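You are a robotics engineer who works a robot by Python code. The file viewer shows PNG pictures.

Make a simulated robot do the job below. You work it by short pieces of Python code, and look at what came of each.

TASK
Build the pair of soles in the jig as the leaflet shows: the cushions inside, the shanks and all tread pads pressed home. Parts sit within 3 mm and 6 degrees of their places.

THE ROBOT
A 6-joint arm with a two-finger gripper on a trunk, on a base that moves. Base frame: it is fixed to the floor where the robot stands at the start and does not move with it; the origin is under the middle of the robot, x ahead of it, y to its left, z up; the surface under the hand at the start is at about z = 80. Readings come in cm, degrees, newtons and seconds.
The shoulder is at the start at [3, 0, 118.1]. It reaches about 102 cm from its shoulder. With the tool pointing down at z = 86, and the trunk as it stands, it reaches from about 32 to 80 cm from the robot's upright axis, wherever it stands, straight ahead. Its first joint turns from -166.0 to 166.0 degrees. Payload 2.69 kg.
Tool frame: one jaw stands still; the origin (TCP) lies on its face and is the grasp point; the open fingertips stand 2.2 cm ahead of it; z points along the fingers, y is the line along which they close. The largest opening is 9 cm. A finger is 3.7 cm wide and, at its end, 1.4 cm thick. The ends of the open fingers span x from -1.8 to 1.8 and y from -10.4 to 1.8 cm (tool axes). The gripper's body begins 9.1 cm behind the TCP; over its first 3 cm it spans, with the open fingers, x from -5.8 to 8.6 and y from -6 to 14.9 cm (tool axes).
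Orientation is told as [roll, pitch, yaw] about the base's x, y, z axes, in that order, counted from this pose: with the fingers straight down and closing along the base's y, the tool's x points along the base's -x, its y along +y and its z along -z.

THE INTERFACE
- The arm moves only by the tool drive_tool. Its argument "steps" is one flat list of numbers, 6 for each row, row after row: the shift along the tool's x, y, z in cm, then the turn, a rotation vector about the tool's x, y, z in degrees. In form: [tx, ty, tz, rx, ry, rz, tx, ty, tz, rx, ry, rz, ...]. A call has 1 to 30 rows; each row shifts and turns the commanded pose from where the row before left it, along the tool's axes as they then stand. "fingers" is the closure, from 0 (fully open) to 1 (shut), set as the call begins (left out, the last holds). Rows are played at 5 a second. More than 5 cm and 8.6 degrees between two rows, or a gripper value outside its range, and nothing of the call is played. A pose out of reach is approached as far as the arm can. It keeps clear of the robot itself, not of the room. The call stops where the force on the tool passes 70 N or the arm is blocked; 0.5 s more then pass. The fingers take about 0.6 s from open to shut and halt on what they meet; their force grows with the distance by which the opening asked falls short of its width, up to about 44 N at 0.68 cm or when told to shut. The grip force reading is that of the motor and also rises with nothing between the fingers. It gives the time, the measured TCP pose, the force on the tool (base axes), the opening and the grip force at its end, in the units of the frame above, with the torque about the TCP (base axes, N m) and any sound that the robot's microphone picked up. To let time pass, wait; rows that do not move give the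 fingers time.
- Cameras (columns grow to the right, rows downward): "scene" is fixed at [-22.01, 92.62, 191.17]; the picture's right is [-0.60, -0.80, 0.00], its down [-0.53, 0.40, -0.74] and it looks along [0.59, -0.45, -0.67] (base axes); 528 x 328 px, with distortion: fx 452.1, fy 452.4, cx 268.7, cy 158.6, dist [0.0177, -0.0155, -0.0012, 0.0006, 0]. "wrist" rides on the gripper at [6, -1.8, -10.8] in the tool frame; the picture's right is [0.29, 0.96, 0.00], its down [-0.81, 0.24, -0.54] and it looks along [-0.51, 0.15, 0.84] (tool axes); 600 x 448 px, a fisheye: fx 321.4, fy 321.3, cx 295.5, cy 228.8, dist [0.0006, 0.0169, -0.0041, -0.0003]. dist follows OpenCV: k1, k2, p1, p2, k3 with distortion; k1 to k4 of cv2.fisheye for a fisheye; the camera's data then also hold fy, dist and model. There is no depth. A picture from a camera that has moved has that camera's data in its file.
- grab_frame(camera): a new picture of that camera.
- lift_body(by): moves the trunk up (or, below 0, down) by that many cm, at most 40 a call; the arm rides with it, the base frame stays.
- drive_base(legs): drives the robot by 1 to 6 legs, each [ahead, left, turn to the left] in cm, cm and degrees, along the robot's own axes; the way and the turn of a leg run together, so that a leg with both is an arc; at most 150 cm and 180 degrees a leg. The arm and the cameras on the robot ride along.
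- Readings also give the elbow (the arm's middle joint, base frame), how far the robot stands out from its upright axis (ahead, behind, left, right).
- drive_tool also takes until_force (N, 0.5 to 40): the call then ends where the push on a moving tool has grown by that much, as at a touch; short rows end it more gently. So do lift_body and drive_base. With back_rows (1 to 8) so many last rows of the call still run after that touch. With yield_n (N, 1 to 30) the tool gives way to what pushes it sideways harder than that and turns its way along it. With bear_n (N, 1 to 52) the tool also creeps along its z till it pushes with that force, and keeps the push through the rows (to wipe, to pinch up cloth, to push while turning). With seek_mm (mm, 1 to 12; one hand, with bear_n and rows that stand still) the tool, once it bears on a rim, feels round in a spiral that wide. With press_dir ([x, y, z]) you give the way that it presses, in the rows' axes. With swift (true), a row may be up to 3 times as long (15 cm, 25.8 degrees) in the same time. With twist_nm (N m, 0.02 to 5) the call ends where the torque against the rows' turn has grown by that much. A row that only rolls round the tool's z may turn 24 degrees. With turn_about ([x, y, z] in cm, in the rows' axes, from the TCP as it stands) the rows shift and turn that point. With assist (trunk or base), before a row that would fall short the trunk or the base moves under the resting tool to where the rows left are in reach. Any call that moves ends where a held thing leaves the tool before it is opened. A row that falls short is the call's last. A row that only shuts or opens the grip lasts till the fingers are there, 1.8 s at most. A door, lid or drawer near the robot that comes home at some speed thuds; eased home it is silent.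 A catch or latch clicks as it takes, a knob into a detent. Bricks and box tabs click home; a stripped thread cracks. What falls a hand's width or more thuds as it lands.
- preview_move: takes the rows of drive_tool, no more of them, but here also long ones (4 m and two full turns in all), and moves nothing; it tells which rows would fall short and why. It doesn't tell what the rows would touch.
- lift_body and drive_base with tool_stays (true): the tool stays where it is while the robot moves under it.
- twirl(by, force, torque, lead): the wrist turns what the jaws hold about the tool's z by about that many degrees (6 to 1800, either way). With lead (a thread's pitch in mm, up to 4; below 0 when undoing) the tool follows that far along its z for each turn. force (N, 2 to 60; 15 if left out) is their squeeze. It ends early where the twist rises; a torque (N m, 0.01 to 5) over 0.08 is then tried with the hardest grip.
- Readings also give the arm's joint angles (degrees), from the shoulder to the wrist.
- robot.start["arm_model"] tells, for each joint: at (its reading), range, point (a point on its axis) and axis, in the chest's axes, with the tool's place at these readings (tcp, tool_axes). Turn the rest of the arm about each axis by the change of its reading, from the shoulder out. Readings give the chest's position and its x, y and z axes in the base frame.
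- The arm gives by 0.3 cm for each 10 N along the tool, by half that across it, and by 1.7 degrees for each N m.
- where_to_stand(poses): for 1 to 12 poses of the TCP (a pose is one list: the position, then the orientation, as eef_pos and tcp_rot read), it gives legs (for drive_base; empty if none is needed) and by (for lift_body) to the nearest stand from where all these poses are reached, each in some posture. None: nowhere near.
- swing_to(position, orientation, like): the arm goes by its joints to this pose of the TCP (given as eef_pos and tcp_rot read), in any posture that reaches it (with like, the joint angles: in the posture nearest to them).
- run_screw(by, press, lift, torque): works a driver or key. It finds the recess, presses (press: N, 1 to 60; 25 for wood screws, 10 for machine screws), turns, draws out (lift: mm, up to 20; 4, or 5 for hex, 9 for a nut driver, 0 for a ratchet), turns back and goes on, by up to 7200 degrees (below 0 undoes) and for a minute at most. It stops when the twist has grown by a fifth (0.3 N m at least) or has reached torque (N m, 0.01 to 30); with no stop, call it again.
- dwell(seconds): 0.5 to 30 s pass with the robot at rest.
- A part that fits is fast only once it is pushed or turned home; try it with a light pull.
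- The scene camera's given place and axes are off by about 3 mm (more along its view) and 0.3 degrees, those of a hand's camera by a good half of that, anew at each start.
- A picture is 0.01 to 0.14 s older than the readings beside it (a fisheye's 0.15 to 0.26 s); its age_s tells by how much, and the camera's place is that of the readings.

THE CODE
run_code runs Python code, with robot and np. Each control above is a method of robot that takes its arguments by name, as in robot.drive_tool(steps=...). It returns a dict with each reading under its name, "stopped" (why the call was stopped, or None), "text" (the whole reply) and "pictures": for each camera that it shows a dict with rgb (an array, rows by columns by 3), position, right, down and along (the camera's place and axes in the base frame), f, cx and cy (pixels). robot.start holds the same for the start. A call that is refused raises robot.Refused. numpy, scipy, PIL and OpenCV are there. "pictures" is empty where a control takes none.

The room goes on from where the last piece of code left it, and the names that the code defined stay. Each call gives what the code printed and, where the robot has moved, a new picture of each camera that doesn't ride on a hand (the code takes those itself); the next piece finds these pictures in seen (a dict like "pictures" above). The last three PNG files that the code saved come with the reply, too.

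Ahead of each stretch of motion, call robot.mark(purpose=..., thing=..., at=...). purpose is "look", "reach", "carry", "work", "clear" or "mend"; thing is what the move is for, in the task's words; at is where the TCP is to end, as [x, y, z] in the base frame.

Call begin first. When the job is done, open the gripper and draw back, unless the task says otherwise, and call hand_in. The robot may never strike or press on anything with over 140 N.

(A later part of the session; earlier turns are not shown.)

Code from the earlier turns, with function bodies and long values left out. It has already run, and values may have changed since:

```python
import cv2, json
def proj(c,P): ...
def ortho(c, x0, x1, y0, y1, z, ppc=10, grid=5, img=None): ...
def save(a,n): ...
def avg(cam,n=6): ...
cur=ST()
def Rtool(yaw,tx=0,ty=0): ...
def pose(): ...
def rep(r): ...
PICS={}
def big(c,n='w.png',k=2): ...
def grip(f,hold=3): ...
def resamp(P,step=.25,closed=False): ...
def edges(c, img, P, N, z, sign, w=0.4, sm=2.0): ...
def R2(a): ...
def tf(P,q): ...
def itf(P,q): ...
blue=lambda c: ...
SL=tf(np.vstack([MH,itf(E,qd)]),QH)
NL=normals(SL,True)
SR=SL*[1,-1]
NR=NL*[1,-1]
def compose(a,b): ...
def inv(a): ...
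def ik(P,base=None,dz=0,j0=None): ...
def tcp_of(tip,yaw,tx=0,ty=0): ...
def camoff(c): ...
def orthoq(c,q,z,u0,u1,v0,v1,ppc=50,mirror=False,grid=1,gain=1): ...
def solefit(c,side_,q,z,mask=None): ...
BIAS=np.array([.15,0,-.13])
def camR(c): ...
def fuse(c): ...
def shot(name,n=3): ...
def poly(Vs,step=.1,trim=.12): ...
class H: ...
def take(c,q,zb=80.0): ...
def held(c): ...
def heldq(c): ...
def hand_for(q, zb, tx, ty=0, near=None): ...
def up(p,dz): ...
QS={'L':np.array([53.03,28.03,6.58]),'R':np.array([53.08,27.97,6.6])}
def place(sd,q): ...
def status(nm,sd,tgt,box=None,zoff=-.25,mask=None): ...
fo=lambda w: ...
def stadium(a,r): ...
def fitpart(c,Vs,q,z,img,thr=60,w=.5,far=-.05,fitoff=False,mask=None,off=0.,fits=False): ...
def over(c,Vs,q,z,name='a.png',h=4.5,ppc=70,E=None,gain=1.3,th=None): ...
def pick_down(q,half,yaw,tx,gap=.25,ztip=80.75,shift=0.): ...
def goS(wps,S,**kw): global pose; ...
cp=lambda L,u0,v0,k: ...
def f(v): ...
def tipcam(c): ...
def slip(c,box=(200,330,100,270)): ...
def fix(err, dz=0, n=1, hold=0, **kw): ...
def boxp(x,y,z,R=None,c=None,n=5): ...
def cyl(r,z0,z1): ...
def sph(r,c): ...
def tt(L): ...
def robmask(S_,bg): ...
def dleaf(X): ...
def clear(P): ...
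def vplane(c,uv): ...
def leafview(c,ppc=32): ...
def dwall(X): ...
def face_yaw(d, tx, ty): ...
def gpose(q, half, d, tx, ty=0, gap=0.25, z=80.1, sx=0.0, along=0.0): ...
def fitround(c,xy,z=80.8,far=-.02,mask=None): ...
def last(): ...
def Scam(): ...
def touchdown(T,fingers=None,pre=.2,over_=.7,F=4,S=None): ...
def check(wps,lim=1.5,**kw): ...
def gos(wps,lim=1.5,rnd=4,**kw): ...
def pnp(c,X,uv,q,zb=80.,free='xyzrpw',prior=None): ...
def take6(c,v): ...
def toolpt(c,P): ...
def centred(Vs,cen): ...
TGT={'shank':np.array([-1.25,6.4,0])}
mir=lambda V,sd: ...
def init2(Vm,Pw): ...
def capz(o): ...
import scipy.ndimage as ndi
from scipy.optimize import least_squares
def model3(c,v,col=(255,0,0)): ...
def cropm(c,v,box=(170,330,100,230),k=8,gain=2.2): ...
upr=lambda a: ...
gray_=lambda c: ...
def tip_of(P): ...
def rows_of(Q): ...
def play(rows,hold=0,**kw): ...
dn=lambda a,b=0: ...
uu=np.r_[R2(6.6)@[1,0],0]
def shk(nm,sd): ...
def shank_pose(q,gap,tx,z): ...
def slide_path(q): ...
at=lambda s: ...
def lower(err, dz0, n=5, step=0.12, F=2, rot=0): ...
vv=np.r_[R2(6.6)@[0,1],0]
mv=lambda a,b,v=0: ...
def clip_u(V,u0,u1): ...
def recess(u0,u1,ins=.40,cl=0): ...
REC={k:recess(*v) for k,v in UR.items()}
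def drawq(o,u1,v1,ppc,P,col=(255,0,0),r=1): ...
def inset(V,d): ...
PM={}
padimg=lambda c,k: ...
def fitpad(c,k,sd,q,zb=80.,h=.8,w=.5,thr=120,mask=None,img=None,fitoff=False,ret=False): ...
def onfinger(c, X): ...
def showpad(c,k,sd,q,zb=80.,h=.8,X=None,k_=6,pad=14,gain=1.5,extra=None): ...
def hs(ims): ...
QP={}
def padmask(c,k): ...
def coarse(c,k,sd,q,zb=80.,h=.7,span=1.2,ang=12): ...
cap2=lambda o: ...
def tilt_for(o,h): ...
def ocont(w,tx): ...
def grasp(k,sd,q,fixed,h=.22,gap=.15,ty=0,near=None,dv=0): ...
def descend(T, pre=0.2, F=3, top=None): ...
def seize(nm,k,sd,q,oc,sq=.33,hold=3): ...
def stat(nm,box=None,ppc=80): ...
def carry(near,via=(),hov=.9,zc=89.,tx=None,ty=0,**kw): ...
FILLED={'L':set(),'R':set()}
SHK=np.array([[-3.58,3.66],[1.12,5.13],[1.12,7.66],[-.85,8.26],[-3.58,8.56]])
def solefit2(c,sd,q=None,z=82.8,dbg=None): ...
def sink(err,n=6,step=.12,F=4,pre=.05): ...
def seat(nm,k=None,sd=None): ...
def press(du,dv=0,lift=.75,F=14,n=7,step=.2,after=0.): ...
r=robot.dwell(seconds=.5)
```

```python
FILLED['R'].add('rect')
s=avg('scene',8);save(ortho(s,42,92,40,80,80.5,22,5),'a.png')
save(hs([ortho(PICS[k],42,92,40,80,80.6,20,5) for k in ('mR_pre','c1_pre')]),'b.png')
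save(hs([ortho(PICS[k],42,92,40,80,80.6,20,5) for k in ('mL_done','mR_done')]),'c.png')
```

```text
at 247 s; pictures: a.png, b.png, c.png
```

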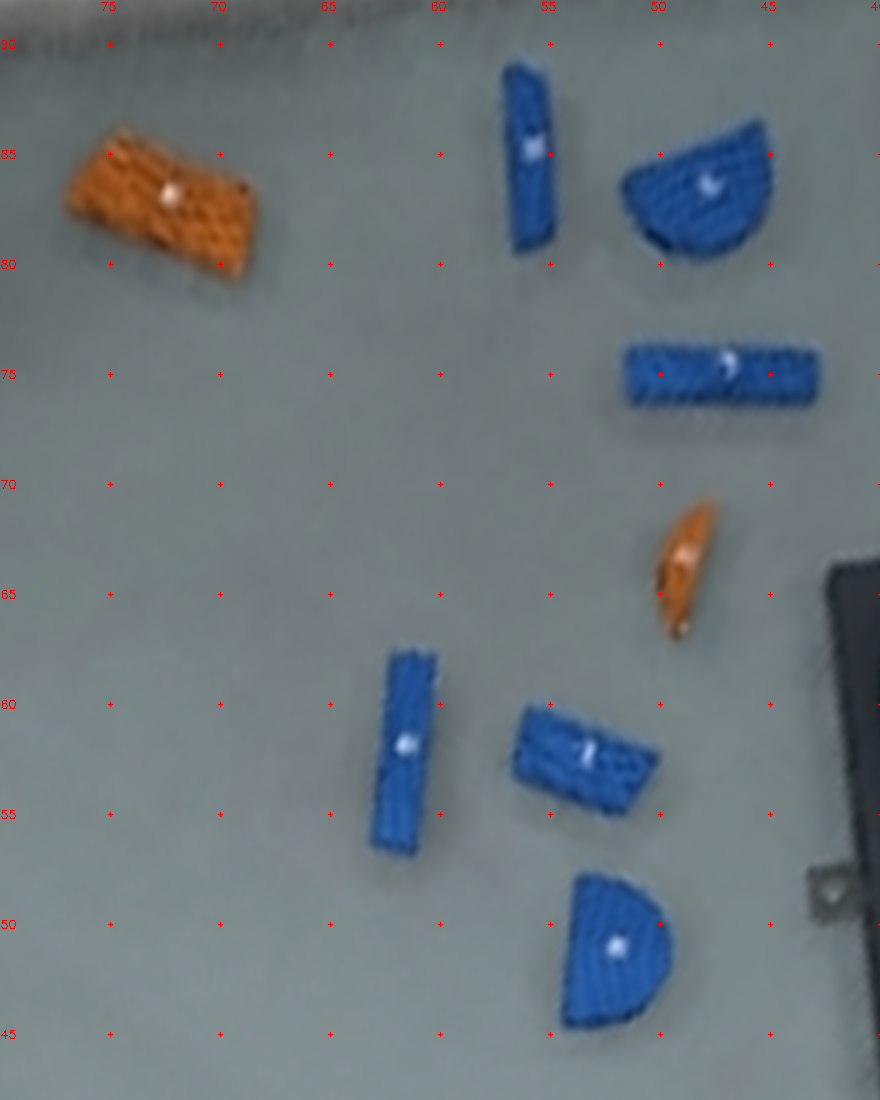

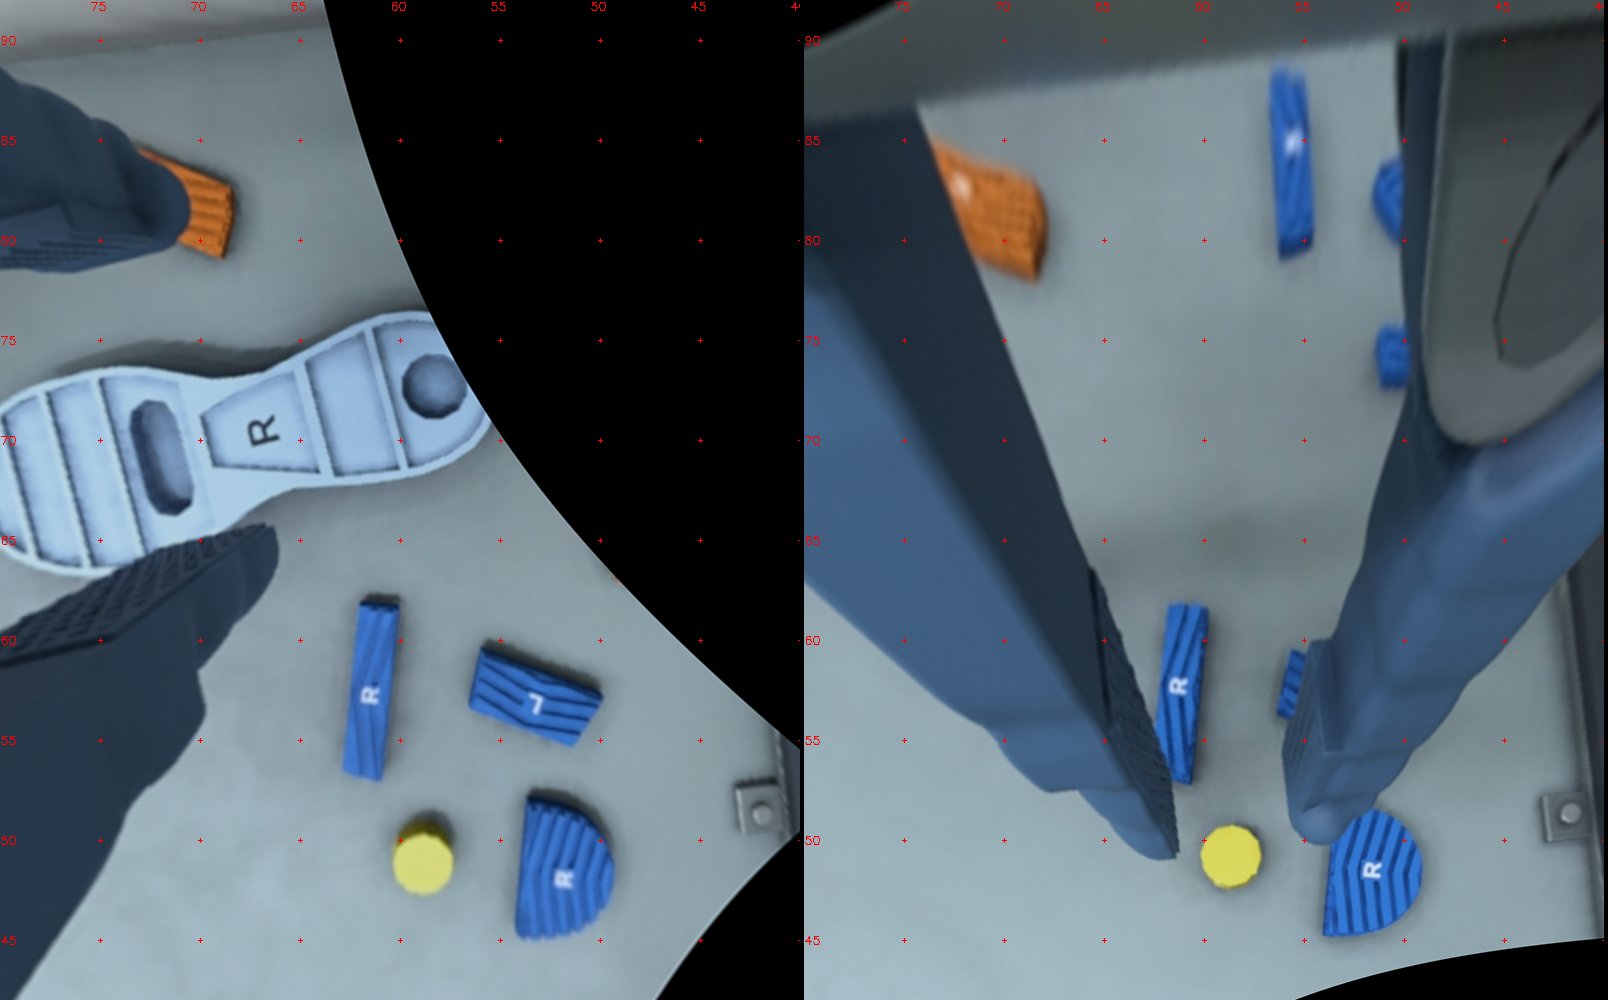

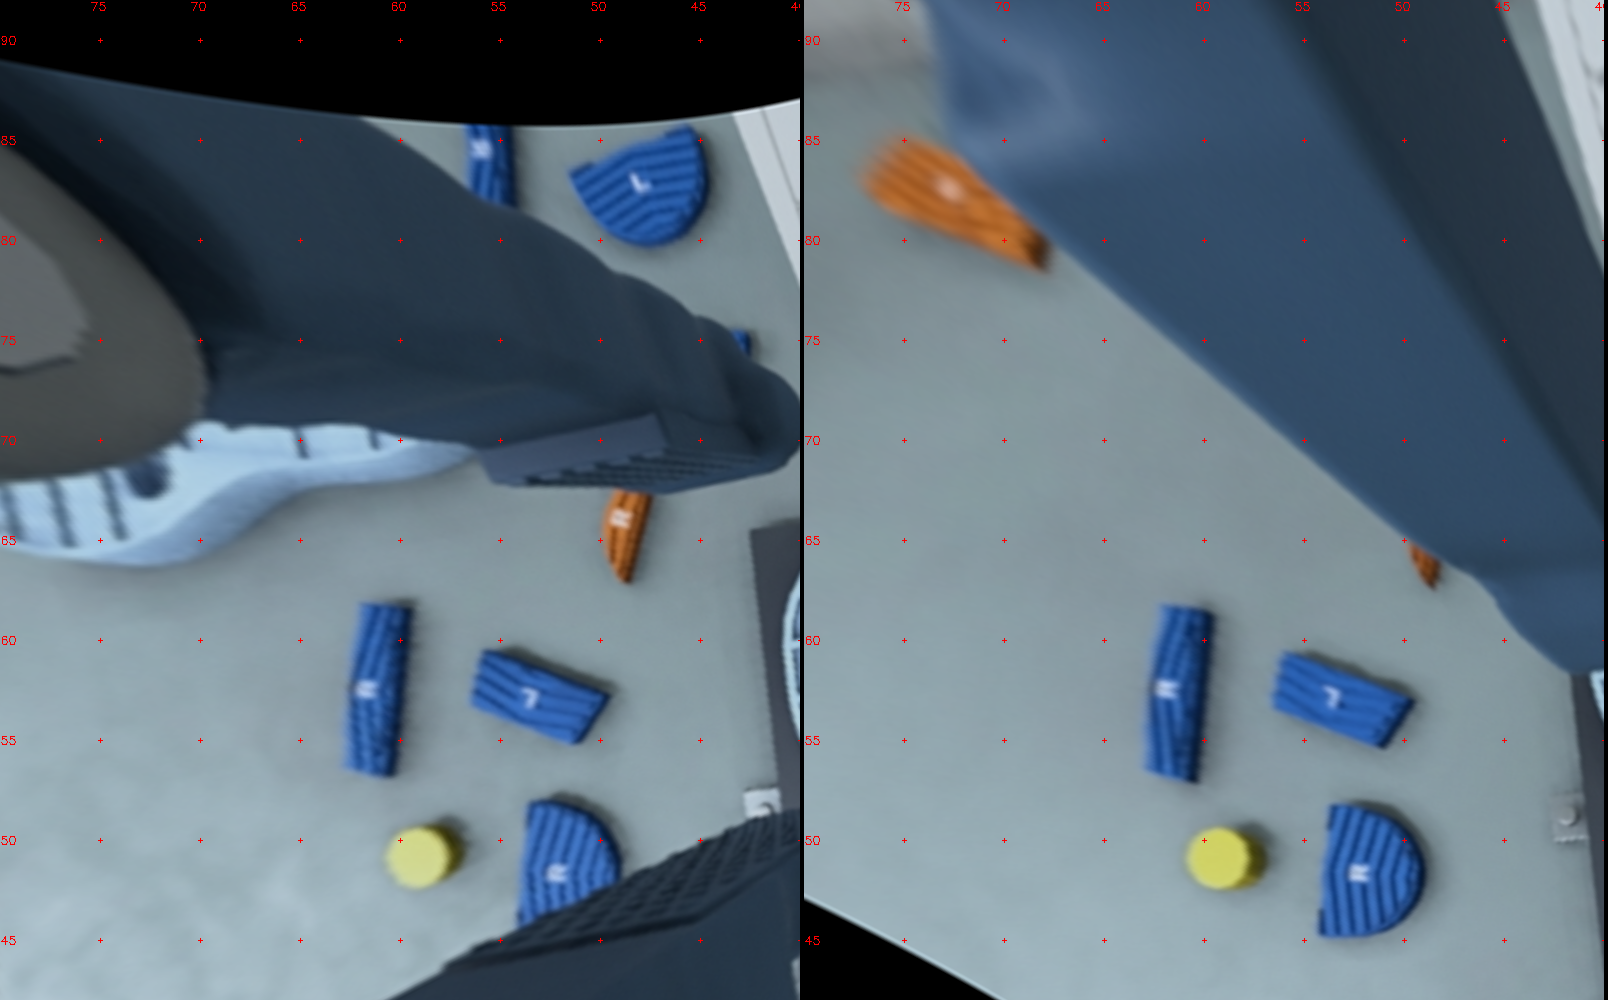

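```python
QP.update(rectL=np.array([57.1,53.1,158.5]),halfR=np.array([48.6,51.5,85.5]),halfL=np.array([83,47.8,21.]),bandR=np.array([82.2,72.2,157.]),AR=np.array([57.5,61.1,85.]),AL=np.array([74.6,46.9,180.]),BR=np.array([84.7,55.6,-88.]),toeR=np.array([66,48.6,76.]))
def graspv(k,sd,q,sgn,uc,h=.22,gap=.15,near=None,ty=0):
    # grip across the pad's length; fixed finger on the +v (sgn=1) or -v side, finger centre at u=uc
    V=mir(PM[k],sd);w=np.ptp(V[:,1]);tx=-10
    for i in range(3): tx=tilt_for(ocont(w,tx),h)
    p=tf([[uc,sgn*(w/2+.13+gap+(.6-h)*np.tan(np.radians(-tx)))]],q)[0];yaw=q[2]+(0 if sgn>0 else 180);yaw+=360*round(((cur.yaw if near is None else near)-yaw)/360)
    return np.r_[np.r_[p,80+h]-Rtool(yaw,tx,ty)@[0,0,2.2]-BIAS,yaw,tx,ty],ocont(w,tx)
G={}
for k,sd,f,near in [('rect','L','front',60),('half','R','front',0),('half','L','front',-60),('half','L','rear',90),('band','R','front',60),('A','R','rear',170),('A','L','rear',-90),('B','R','rear',0),('toe','R','rear',170),('B','L','rear',90),('toe','L','rear',-90)]:
    T,oc=grasp(k,sd,QP[k+sd],f,near=near);Tp,_=grasp(k,sd,compose(QS[sd],place(sd,TGT[k])),f,near=-83 if f=='front' else 97);Tp[2]+=2.7;G[k+sd+f]=(T,Tp)
T,oc=graspv('half','L',QP['halfL'],1,1.1,near=0);Tp,_=graspv('half','L',compose(QS['L'],TGT['half']),1,1.1,near=0);Tp[2]+=2.7;G['halfLv']=(T,Tp)
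T,oc=graspv('band','L',QP['bandL'],1,.9,near=100);Tp,_=graspv('band','L',compose(QS['L'],TGT['band']),1,.9,near=0);Tp[2]+=2.7;G['bandLv']=(T,Tp);print(oc)
cl=lambda P:tuple(v if isinstance(v,str) else float(v) for v in clear(P))
for n,(T,Tp) in G.items():
    print(n,np.round(T,1),cl(T),'| place',cl(Tp))
    for b in [(4,44),(7,46),(15,20)]:
        j,e=ik(T,base=b,dz=-20);j2,e2=ik(Tp,base=b,dz=-20);print('    ',b,'pick j4,j5,j6,j7',j[2:],e,'place',j2[2:],e2)
```

```text
8.409166931412349
rectLfront [55.6 53.6 82.5 68.5 -8.7  0. ] (16.0, 'motor', 27.8, 'motor') | place (15.8, 'lamp', 32.0, 'lamp')
     (4, 44) pick j4,j5,j6,j7 [106.7   5.9  50.1 -63.6] 0.0 place [130.4   7.5  28.2  60.3] 0.0
     (7, 46) pick j4,j5,j6,j7 [113.    5.8  47.4 -65.5] 0.0 place [133.9   9.   27.4  54.6] 0.0
     (15, 20) pick j4,j5,j6,j7 [107.6  10.4  46.9 -37.6] 0.0 place [145.3  -7.1  23.7 116. ] 0.0
halfRfront [48.6 53.9 82.5 -4.5 -6.5  0. ] (22.7, 'mov', 35.3, 'lamp') | place (17.7, 'lamp', 34.8, 'lamp')
     (4, 44) pick j4,j5,j6,j7 [126.1  11.9  33.    4.4] 0.0 place [122.8   7.6  34.2  43.9] 0.0
     (7, 46) pick j4,j5,j6,j7 [131.6  12.6  31.    1.3] 0.0 place [125.    8.4  33.8  38.7] 0.0
     (15, 20) pick j4,j5,j6,j7 [123.4   8.4  30.4  43.3] 0.0 place [147.    1.5  30.2  82.9] 1.19
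halfLfront [ 85.1  48.6  82.5 -69.   -6.5   0. ] (3.6, 'wrist', -7.5, 'lamp') | place (18.0, 'lamp', 34.8, 'lamp')
     (4, 44) pick j4,j5,j6,j7 [40.8  2.3 68.6 71. ] 0.0 place [133.9   5.8  29.3  60.1] 0.0
     (7, 46) pick j4,j5,j6,j7 [55.1  2.6 61.5 69.1] 0.0 place [137.3   6.9  28.5  54.4] 0.0
     (15, 20) pick j4,j5,j6,j7 [63.6 -0.2 56.8 92.3] 0.0 place [147.   -4.9  27.6 115.7] 0.46
halfLrear [ 80.6  46.9  82.5 111.   -6.5   0. ] (4.4, 'wrist', 4.0, 'motor') | place (25.1, 'mov', 46.7, 'motor')
     (4, 44) pick j4,j5,j6,j7 [  37.3   -1.9   82.8 -107.8] 0.0 place [ 133.    -3.9   41.3 -111.4] 0.0
     (7, 46) pick j4,j5,j6,j7 [  52.8   -2.2   74.9 -108.9] 0.0 place [ 136.4   -4.8   40.1 -115.3] 0.0
     (15, 20) pick j4,j5,j6,j7 [ 61.5   0.4  70.9 -88. ] 0.0 place [147.    3.9  38.6 -72.2] 0.23
bandRfront [80.4 72.9 82.5 67.  -7.4  0. ] (24.7, 'cam', 1.2, 'motor') | place (6.9, 'lamp', 22.2, 'lamp')
     (4, 44) pick j4,j5,j6,j7 [ 11.6   5.2  91.1 -46.9] 1.21 place [104.2   6.1  40.4  54.3] 0.0
     (7, 46) pick j4,j5,j6,j7 [ 25.7   5.1  88.  -48.1] 0.0 place [107.7   6.8  39.1  50.2] 0.0
     (15, 20) pick j4,j5,j6,j7 [ 11.6   6.7  86.1 -28.4] 2.08 place [132.3   1.3  28.1  85.1] 0.0
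ARrear [ 57.3  60.3  82.5 175.  -13.9   0. ] (21.9, 'lamp', 24.7, 'cam') | place (7.1, 'mov', 25.7, 'wrist')
     (4, 44) pick j4,j5,j6,j7 [ 101.4  -15.4   52.2 -141.3] 0.0 place [  86.6   -6.7   66.7 -113.4] 0.0
     (7, 46) pick j4,j5,j6,j7 [ 108.5  -16.3   48.8 -140.8] 0.0 place [  91.4   -7.5   64.2 -115.6] 0.0
     (15, 20) pick j4,j5,j6,j7 [  89.4   -9.1   61.8 -120.7] 0.0 place [116.5  -0.8  54.6 -92.6] 0.0
ALrear [ 75.3  46.9  82.5 -90.  -13.9   0. ] (3.0, 'lamp', 4.8, 'lamp') | place (7.4, 'mov', 25.7, 'wrist')
     (4, 44) pick j4,j5,j6,j7 [85.1 -0.8 38.4 93.2] 0.0 place [  96.6   -4.1   62.9 -103.4] 0.0
     (7, 46) pick j4,j5,j6,j7 [92.2 -0.2 34.9 90.9] 0.0 place [ 102.    -4.9   60.3 -105.4] 0.0
     (15, 20) pick j4,j5,j6,j7 [ 95.4 -10.9  35.4 125.8] 0.0 place [114.7   3.5  55.2 -80.6] 0.0
BRrear [ 84.5  56.3  82.5   2.  -15.3   0. ] (5.8, 'wrist', 0.7, 'lamp') | place (4.8, 'mov', 22.7, 'wrist')
     (4, 44) pick j4,j5,j6,j7 [21.8 15.5 83.5  0.7] 0.0 place [  79.6   -6.8   71.2 -112.7] 0.0
     (7, 46) pick j4,j5,j6,j7 [45.6 16.2 72.2 -4. ] 0.0 place [  84.9   -7.6   68.4 -114.7] 0.0
     (15, 20) pick j4,j5,j6,j7 [53.1 16.  63.  15.6] 0.0 place [110.9  -0.9  58.2 -92.6] 0.0
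toeRrear [ 65.9  48.   82.5 166.  -17.1   0. ] (9.1, 'fix', 16.6, 'cam') | place (2.7, 'mov', 19.5, 'wrist')
     (4, 44) pick j4,j5,j6,j7 [  87.7  -18.2   59.1 -145.4] 0.0 place [  71.5   -7.2   76.7 -112.3] 0.0
     (7, 46) pick j4,j5,j6,j7 [  95.2  -19.2   55.3 -145.3] 0.0 place [  77.5   -8.    73.5 -114.1] 0.0
     (15, 20) pick j4,j5,j6,j7 [  90.   -12.4   63.2 -124. ] 0.0 place [104.9  -1.   62.4 -92.8] 0.0
BLrear [ 52.4 -17.7  82.5  91.1 -15.3   0. ] (18.5, 'motor', 3.7, 'cam') | place (5.1, 'mov', 22.6, 'wrist')
     (4, 44) pick j4,j5,j6,j7 [  11.6  -12.    95.6 -142. ] 0.98 place [  90.3   -4.1   67.1 -102.6] 0.0
     (7, 46) pick j4,j5,j6,j7 [  11.6  -12.4   95.5 -144.6] 0.85 place [  96.1   -4.8   64.2 -104.4] 0.0
     (15, 20) pick j4,j5,j6,j7 [ 100.9  -12.7   56.3 -125.9] 0.0 place [109.    3.6  58.8 -81. ] 0.0
toeLrear [ 47.9  -3.4  82.5 -79.9 -17.1   0. ] (19.8, 'lamp', 21.7, 'lamp') | place (3.0, 'mov', 19.5, 'wrist')
     (4, 44) pick j4,j5,j6,j7 [92.5 23.  43.3  8.4] 0.0 place [  83.4   -4.1   71.9 -101.7] 0.0
     (7, 46) pick j4,j5,j6,j7 [92.4 23.2 44.4  5. ] 0.0 place [  89.9   -4.8   68.8 -103.4] 0.0
     (15, 20) pick j4,j5,j6,j7 [139.9  40.6  22.5  -4.6] 0.0 place [102.9   3.8  63.  -81.1] 0.0
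halfLv [82.7 51.4 82.5 21.  -8.3  0. ] (4.0, 'wrist', 3.9, 'wrist') | place (25.3, 'mov', 45.2, 'lamp')
     (4, 44) pick j4,j5,j6,j7 [ 31.8   8.1  82.  -19.3] 0.0 place [131.9  12.1  39.6 -33.6] 0.0
     (7, 46) pick j4,j5,j6,j7 [ 49.7   8.3  73.2 -22. ] 0.0 place [135.4  11.7  39.  -38. ] 0.0
     (15, 20) pick j4,j5,j6,j7 [58.8  9.2 65.6 -1.7] 0.0 place [146.8  16.1  29.6   6.5] 0.0
bandLv [ 83.2 -16.   82.5 117.4 -11.9   0. ] (5.0, 'wrist', 3.7, 'cam') | place (12.1, 'mov', 31.9, 'lamp')
     (4, 44) pick j4,j5,j6,j7 [  11.6  -11.2   64.1 -153.2] 9.04 place [109.9  15.3  48.6 -29.2] 0.0
     (7, 46) pick j4,j5,j6,j7 [  11.6  -11.3   65.5 -155.2] 8.46 place [114.5  15.3  47.3 -32.6] 0.0
     (15, 20) pick j4,j5,j6,j7 [  28.6   -9.5   87.9 -142.5] 0.0 place [127.1  20.3  35.8  -3.5] 0.0
at 247 s; pictures: none, as the robot has not moved
```

```python
robot.mark(purpose='clear',thing='right heel block pad',at=[47,19,91.5])
P=pose();gos([up(P,2.5),[47,18,91.5,-60,-8.7,0]],rnd=2)
robot.mark(purpose='reach',thing='left heel block pad',at=[55.6,53.6,82.5])
b=cur.r['robot x, y, heading'];r=robot.drive_base(legs=[[8.5-b[0],47-b[1],-b[2]]]);cur.r=r;rep(r);print(r['robot x, y, heading'],r['chest position'])
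T,oc=grasp('rect','L',QP['rectL'],'front',near=60)
gos([up(T,6)+[-.5,2,0,-14,0,0],up(T,2.0)],fingers=fo(oc+.6),hold=2,amax=8.3)
def look(nm,k,sd):
    c=shot(nm);q,sc=coarse(c,k,sd,QP[k+sd]);x,e,n,X=fitpad(c,k,sd,q,h=.6,ret=True,w=.3);print('coarse',np.round(q,2),sc,'fit',x,e,n);QP[k+sd]=x[:3]
    save(showpad(c,k,sd,x[:3],h=.6,X=X,pad=40,k_=4),'a.png');return c
c=look('rL0','rect','L');big(c,'b.png')
```

```text
rows 5 leaf 17.2 lamp wall 33.7 lamp ikerr 0 jmin [-28.2  10.7 120.8  -6.   31.7  81.3] jmax [-22.7  18.5 121.5   1.9  39.2 116.2]
t 248.2 pose [ 46.95  17.83  91.46 -59.81  -8.5    0.2 ] F [0.7, -0.7, 0.0] M [-0.01, 0.0, 0.01] open 3.21 0.1 j [-22.7, 10.3, 0.0, 121.9, 2.1, 39.2, 81.1] stop None
   >> joints allow a turn about the tool's z of: [90.0, -250.0]
t 251.3 pose [ 52.74  65.28  91.39 -59.72  -8.7    0.3 ] F [0.2, 0.4, 0.6] M [-0.01, -0.01, 0.04] open 3.21 0.0 j [-22.7, 10.4, 0.0, 121.9, 2.0, 39.1, 81.2] stop None
[8.19, 47.03, 0.5] [8.55, 47.13, 98.01]
rows 18 leaf 16.1 mov wall 23.4 lamp ikerr 0 jmin [-22.4  10.6 114.3   2.4  39.1 -66.2] jmax [ -5.8  24.1 121.9  12.2  51.5  80.7]
t 255.8 pose [55.72 53.71 84.53 68.7  -8.9  -0.  ] F [0.0, -0.6, 0.5] M [-0.02, 0.04, 0.04] open 3.4 0.0 j [-6.2, 23.7, 0.0, 114.7, 5.5, 49.4, -66.1] stop None
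   >> mean force: [-0.14, -0.12, -0.1]
   >> joints allow a turn about the tool's z of: [230.0, -100.0]
coarse [ 57.1   53.43 158.5 ] 0.94 fit [ 57.09   53.417 159.186   0.      1.   ] 0.029 136
at 256 s; pictures: scene, a.png, b.png
```

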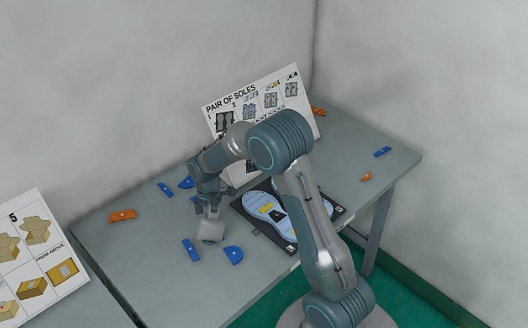

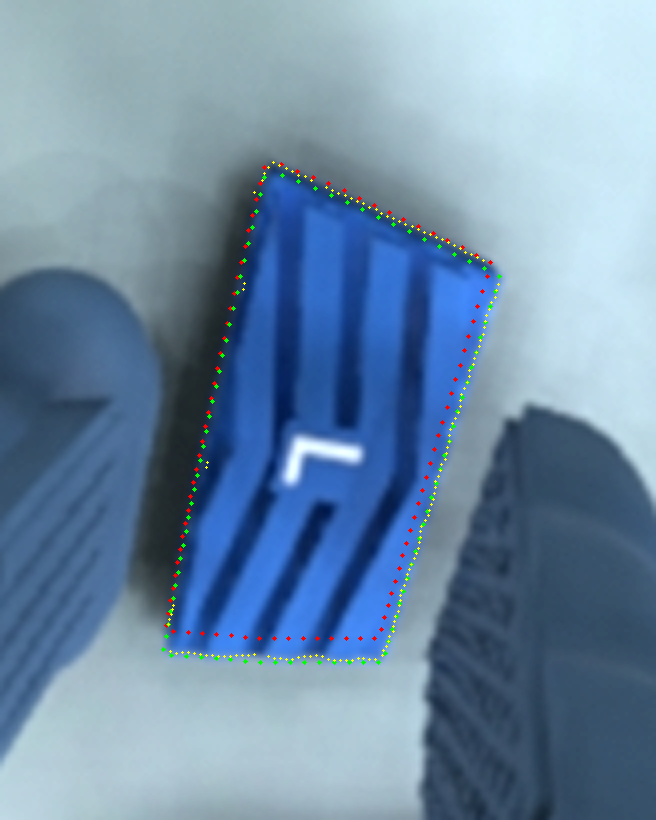

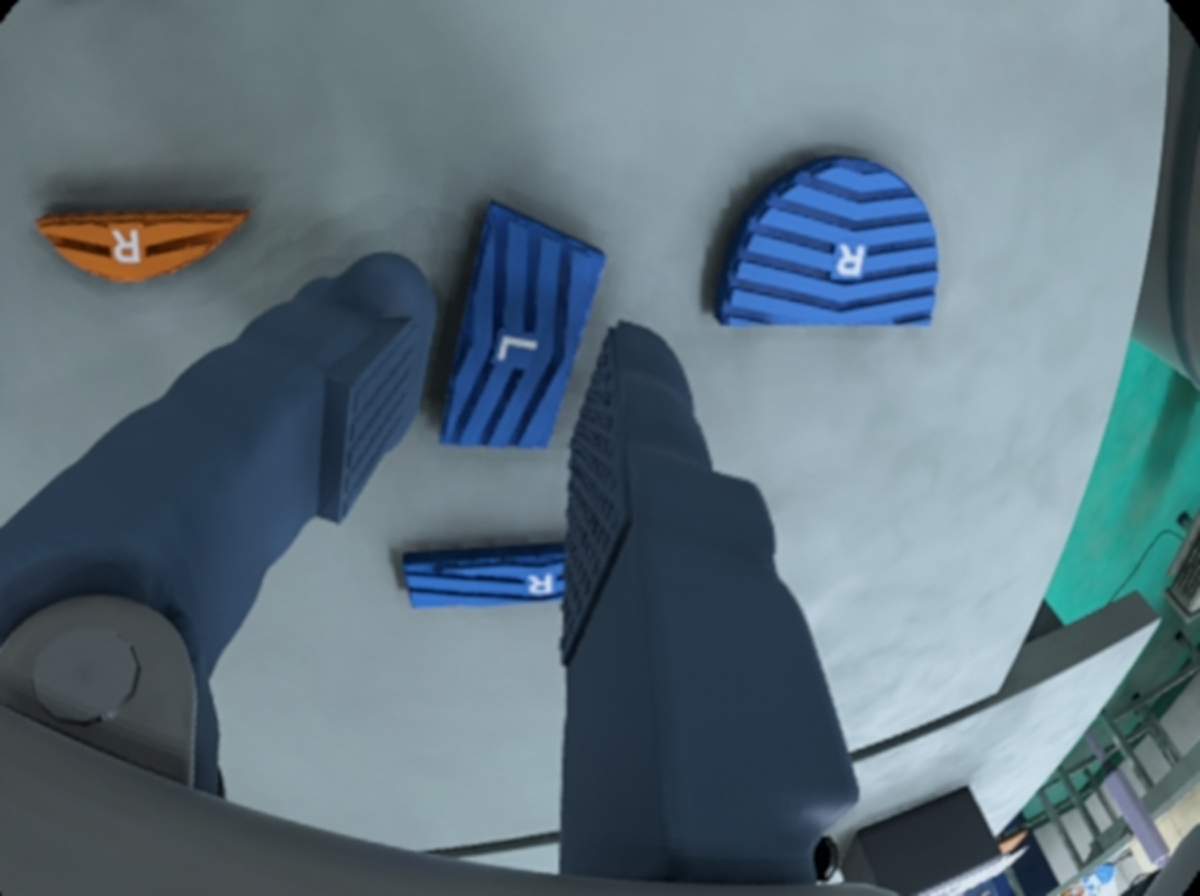

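```python
def refit(c,k,sd):
    q,sc=coarse(c,k,sd,QP[k+sd]);x,e,n=fitpad(c,k,sd,q,h=.6,w=.3);print(k,sd,np.round(q,2),sc,x,e,n)
    if sc>.7 and n>50: QP[k+sd]=x[:3]
refit(c,'half','R');refit(c,'toe','R')
T,oc=grasp('rect','L',QP['rectL'],'front')
descend(T)
assert abs(pose()[2]-T[2])<.3
c=seize('rL1','rect','L',QP['rectL'],oc);import shutil;shutil.copy('a.png','b.png')
assert cur.r['grip_force']>8 and cur.r['wrist_force'][2]<7
T,W=carry(-83);print(np.round(T,2))
robot.mark(purpose='carry',thing='left heel block pad',at=list(map(float,T[:3])))
gos(W,hold=2,amax=8.3)
c,qs,zs,err,dz=stat('rL2')
```

```text
half R [48.43 51.67 85.5 ] 0.96 [48.395 51.639 84.909  0.     1.   ] 0.023 179
toe R [66.17 49.02 76.  ] 0.99 [66.071 49.023 75.121  0.     1.   ] 0.018 125
t 258.2 pose [55.71 53.82 82.36 68.59 -8.2   0.1 ] F [-0.5, -0.1, 6.1] M [-0.07, -0.19, 0.01] open 3.4 0.0 j [-6.6, 25.7, 0.0, 115.9, 5.3, 45.6, -65.7] stop None
   >> joints allow a turn about the tool's z of: [230.0, -100.0]
   >> a touch in row 7; it went on from row 8
z over plan -0.16
t 259.2 pose [55.62 53.84 82.3  69.01 -8.3  -0.1 ] F [0.9, -0.9, 3.0] M [0.0, 0.01, -0.02] open 2.75 20.3 j [-6.5, 25.8, 0.0, 115.9, 5.4, 45.6, -66.3] stop None
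   >> mean force: [0.61, -0.74, 4.28]
   >> joints allow a turn about the tool's z of: [230.0, -100.0]
capsule bottom 79.81 tip 79.98 [ 57.003  53.539 158.761   0.      1.   ] 0.021 88
[ 47.62  33.66  85.29 -83.    -8.3    0.  ]
rows 21 leaf 15.3 mov wall 27.8 motor ikerr 0 jmin [ -6.3   7.5 115.    5.5  29.6 -66.6] jmax [ 23.1  26.2 134.4  12.5  50.8  53. ]
t 263.8 pose [ 47.67  33.58  86.25 -82.57  -8.2   -0.4 ] F [-0.1, -0.4, -1.0] M [-0.06, -0.01, 0.02] open 2.75 19.8 j [22.8, 8.7, 0.0, 135.0, 7.7, 29.1, 53.6] stop None
   >> mean force: [-0.18, 0.03, -0.39]
   >> joints allow a turn about the tool's z of: [120.0, -220.0]
sole [52.853 27.831  7.105] 82.98 0.029 (423, 583) | err [ 0.084 -0.032 -0.035] bottom over rim 0.78 tilt [-0.1 -0.3]
at 264 s; pictures: scene, b.png, a.png
```

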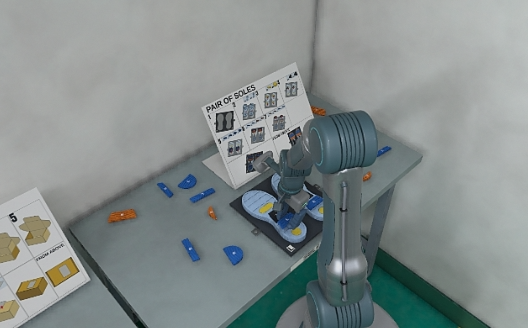

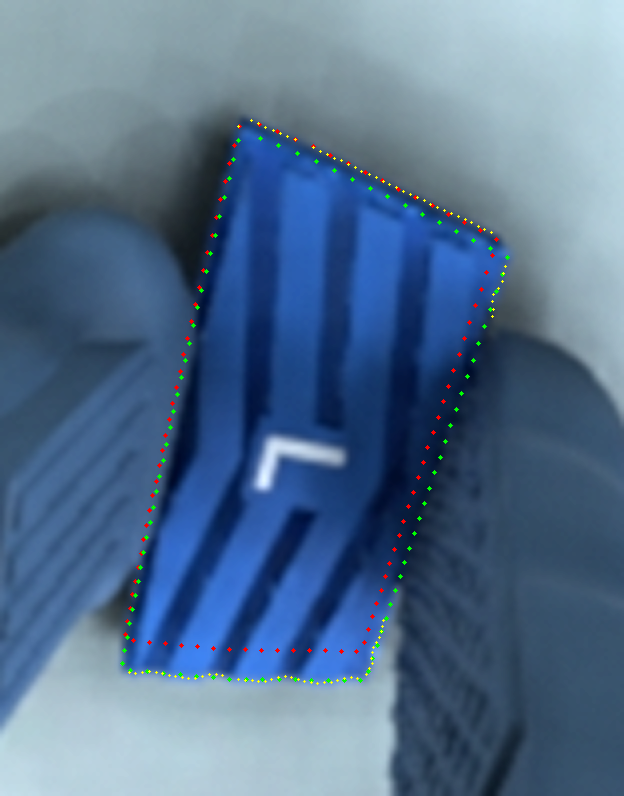

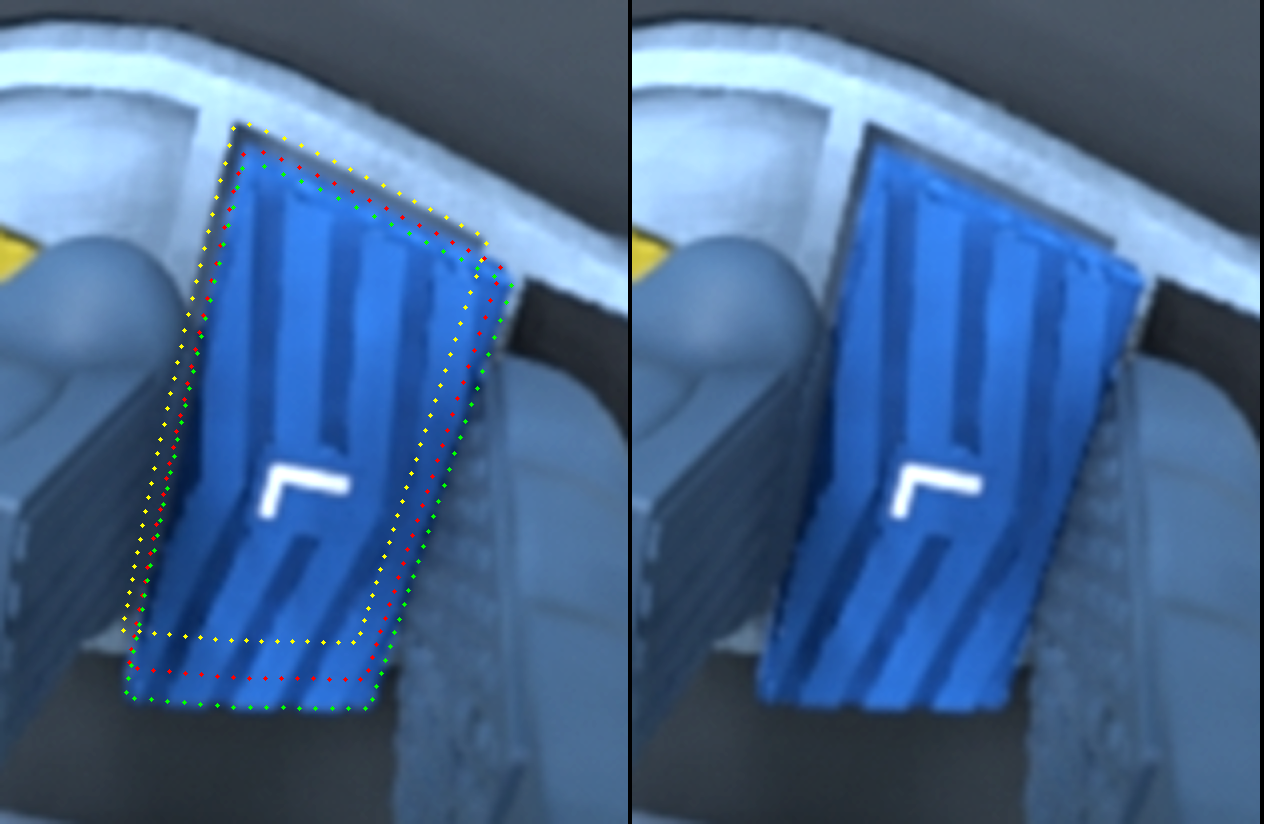

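```python
def solefit2(c,sd,q=None,z=82.8,dbg=None,k=None):
    q=np.array(QS[sd] if q is None else q,float);cam=np.array(c['position']);cen=place(sd,TGT[k or H.k])[:2];cw=tf([cen],q)[0]
    B_=blue(c);pm=ndi.binary_dilation(padmask(c,'rect')|padmask(c,'toe'),iterations=4);pm[385:,:]=True
    F=[]
    for s_ in 'LR':
        wt=1. if s_==sd else .15;S,NS=(SL,NL) if s_=='L' else (SR,NR);F.append((S,NS,-1,100,wt,True))
        F.append((*poly(mir(SHK,s_),.12,.15),1,150,wt,False))
        if s_==sd:
            for k_ in REC:
                if k_ not in FILLED[s_]: F.append((*poly(mir(REC[k_],s_),.2,.15),1,70,.6,False))
    v=np.r_[q,z,0,0];zof=lambda P,v:v[3]+(P-cw)@v[4:6]
    def hitp(D,x): 
        t=(cam[2]-x[3]-(cam[:2]-cw)@x[4:6])/(1+D@x[4:6]);return cam[:2]+D*t[:,None]
    for ww in (.5,.3,.15,.12):
        Ps,Ns,Ds,Ws=[],[],[],[]
        for Mp,NM,sg,thr,wt,faronly in F:
            P=tf(Mp,v[:3]);N=NM@R2(v[2]).T;zz=zof(P,v);X=np.c_[P,zz];uv=np.nan_to_num(proj(c,X));i=np.clip(uv.round().astype(int),0,[599,447])
            ok=~pm[i[:,1],i[:,0]]&~onfinger(c,X)&(np.abs(uv-[300,224])<[290,216]).all(1)&(np.linalg.norm(uv-[296,229],axis=1)<330)
            if faronly: ok&=(N*(P-cam[:2])).sum(1)>-.3
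            if not ok.any(): continue
            Pf=cam[:2]+(P-cam[:2])*((cam[2]-v[3])/(cam[2]-zz))[:,None]
            E,s,t=edges(c,B_,Pf[ok],N[ok],v[3],sg,ww if thr>70 else min(ww,.25),sm=1.6);g=s>thr
            Ps.append(Mp[ok][g]);Ns.append(NM[ok][g]);Ds.append((E[g]-cam[:2])/(cam[2]-v[3]));Ws.append(np.full(g.sum(),wt))
        Ps,Ns,Ds,Ws=map(np.concatenate,(Ps,Ns,Ds,Ws));Ws=Ws/(1+(Ds**2).sum(1))/(1+(np.linalg.norm(Ps-cen,axis=1)/9)**2)
        res=lambda x:((itf(hitp(Ds,x),x[:3])-Ps)*Ns).sum(1)
        for it in range(4):
            w=np.sqrt(Ws/(1+(res(v)/(ww/4))**2));v=least_squares(lambda x:np.r_[res(x)*w,(x[3]-82.8)*.3,x[4:6]*5],v,x_scale=[1,1,1,1,.1,.1]).x
    r_=res(v);good=np.abs(r_)<.06
    if dbg:
        a=cv2.resize(c['rgb'],None,fx=2,fy=2,interpolation=cv2.INTER_CUBIC);uv=proj(c,np.c_[cam[:2]+Ds*(cam[2]-v[3]),np.full(len(Ds),v[3])])
        for p,g in zip(uv,good): cv2.circle(a,(int(p[0]*2+1),int(p[1]*2+1)),1,(255,255,0) if g else (255,0,0),-1)
        save(a,dbg)
    return np.round(v[:3],3),float(v[3]),round(float(np.sqrt(np.mean(r_[good]**2))),3),(int(good.sum()),len(r_),np.round(np.degrees(v[4:6]),1).tolist())
print(solefit2(PICS['rR4'],'R'));print(solefit2(c,'L',dbg='b.png'))
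c,qs,zs,err,dz=stat('rL2')
```

```text
(array([52.777, 27.77 ,  6.76 ]), 82.72066091243667, 0.021, (437, 481, [0.1, 0.3]))
(array([52.85 , 27.819,  7.202]), 82.84009522786548, 0.022, (480, 582, [0.6, -0.1]))
sole [52.849 27.819  7.207] 82.84 0.021 (475, 581, [0.6, -0.1]) | err [ 0.101 -0.011 -0.137] bottom over rim 0.92 tilt [-0.1 -0.3]
at 264 s; pictures: b.png, a.png
```

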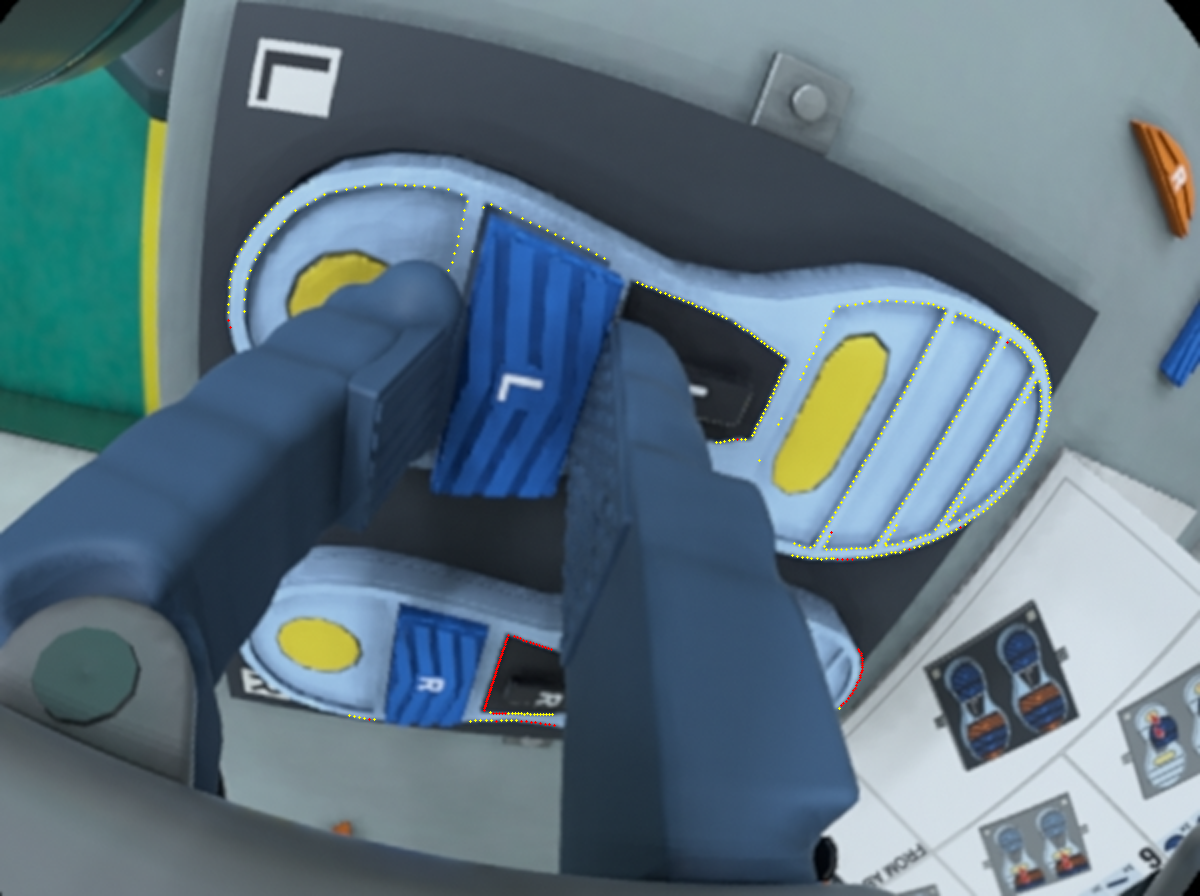

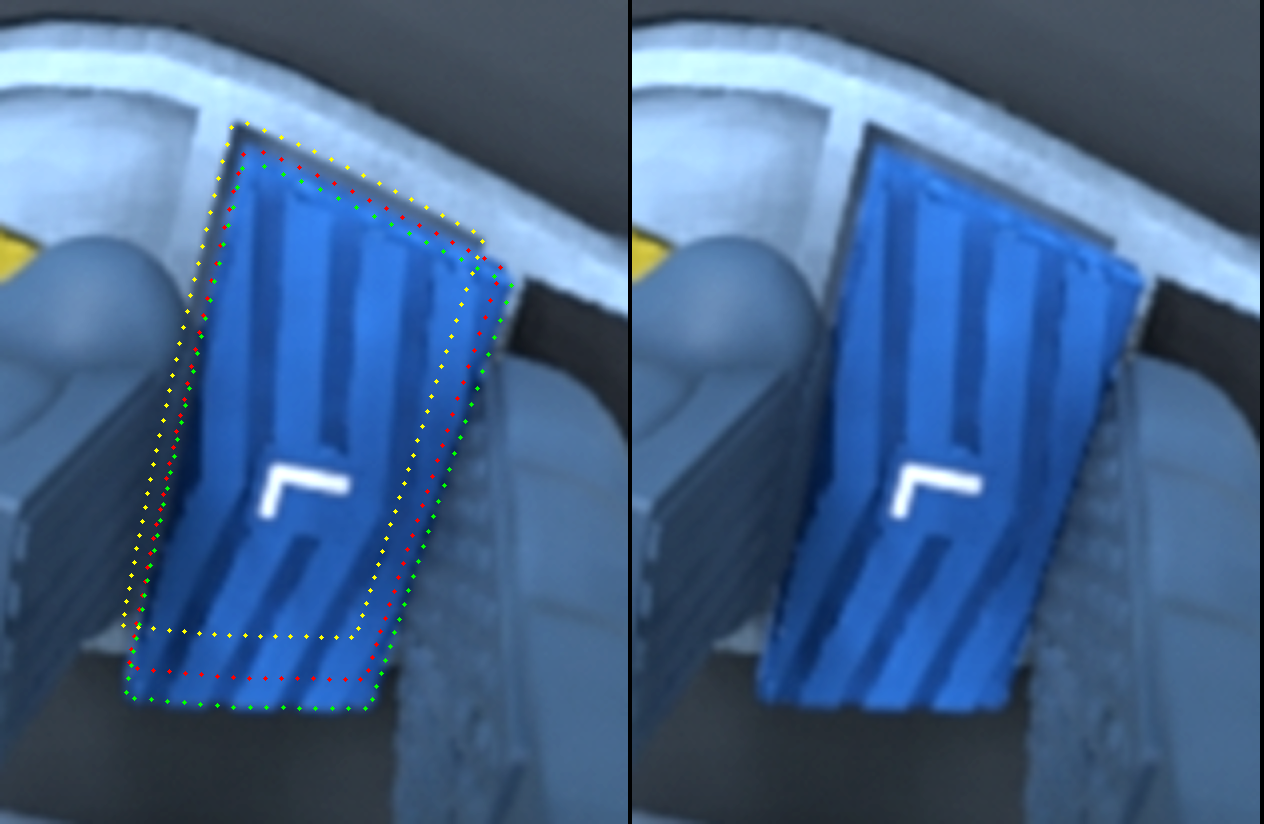

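```python
def setin(nm,err,dz,opn=.5,bias=(0,0),stop=.22):
    e=np.array(err,float);e[:2]-=bias;e[:2]-=np.sign(e[:2])*np.clip(np.abs(e[:2])-.1,0,.07)
    fix(e,dz=-(dz-stop),n=2,hold=2);c,qs,zs,err,dz=stat(nm+'3');e=err[:2]-bias
    if np.abs(e).max()>.16 or abs(err[2])>1.0: print('not aligned');return None
    e=np.where(np.abs(e)>.035,e*.7,0);sink(e,n=8);c,qs,zs,err,dz=stat(nm+'4');shutil.copy('a.png','b.png')
    if np.abs(err[:2]-bias).max()>.09 and dz>-.08: print('off at touch');return None
    robot.mark(purpose='clear',thing=H.name,at=list(map(float,pose()[:3])))
    grip(fo(cur.r['opening']+opn),3);return seat(nm+'5')
H.name='left heel block pad'
o=setin('rL',err,dz)
```

```text
t 264.6 pose [ 47.45  33.58  85.38 -82.69  -8.2   -0.2 ] F [0.2, 0.1, -0.5] M [-0.02, 0.0, 0.01] open 2.75 19.9 j [22.9, 9.5, 0.0, 135.5, 8.1, 27.9, 53.2] stop None
   >> mean force: [0.17, 0.11, -0.39]
   >> joints allow a turn about the tool's z of: [120.0, -220.0]
sole [52.936 27.919  7.392] 82.68 0.022 (455, 558, [0.2, 0.1]) | err [-0.111 -0.035 -0.201] bottom over rim 0.27 tilt [-0.2 -0.3]
t 266.2 pose [ 47.56  33.53  85.39 -82.57  -8.1   -0.4 ] F [-0.9, -0.5, -0.2] M [-0.04, -0.02, -0.03] open 2.75 20.4 j [22.9, 9.7, 0.0, 135.4, 8.1, 27.8, 53.1] stop None
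   >> joints allow a turn about the tool's z of: [120.0, -220.0]
   >> a touch in row 3; it went on from row 9
sole [52.935 27.921  7.287] 82.79 0.023 (463, 561, [0.1, 0.0]) | err [-0.02  -0.085 -0.181] bottom over rim 0.16 tilt [-0.2 -0.3]
t 267.2 pose [ 47.55  33.55  85.3  -82.68  -8.1   -0.3 ] F [0.5, 0.5, 0.7] M [-0.02, -0.01, -0.03] open 3.24 0.3 j [22.9, 9.6, 0.0, 135.5, 8.1, 27.8, 53.1] stop None
   >> mean force: [-0.04, -0.15, 0.46]
   >> joints allow a turn about the tool's z of: [120.0, -220.0]
sole [52.848 27.816  7.051] 82.73 0.023 (455, 569, [0.1, 0.1]) pad err (if seated) [-0.02 -0.    0.17] 0.029 112
tip [-4.11752198  6.32768033] 0.32 cap [-8.58137995  6.31494225] 0.07
at 267 s; pictures: scene, b.png, a.png
```

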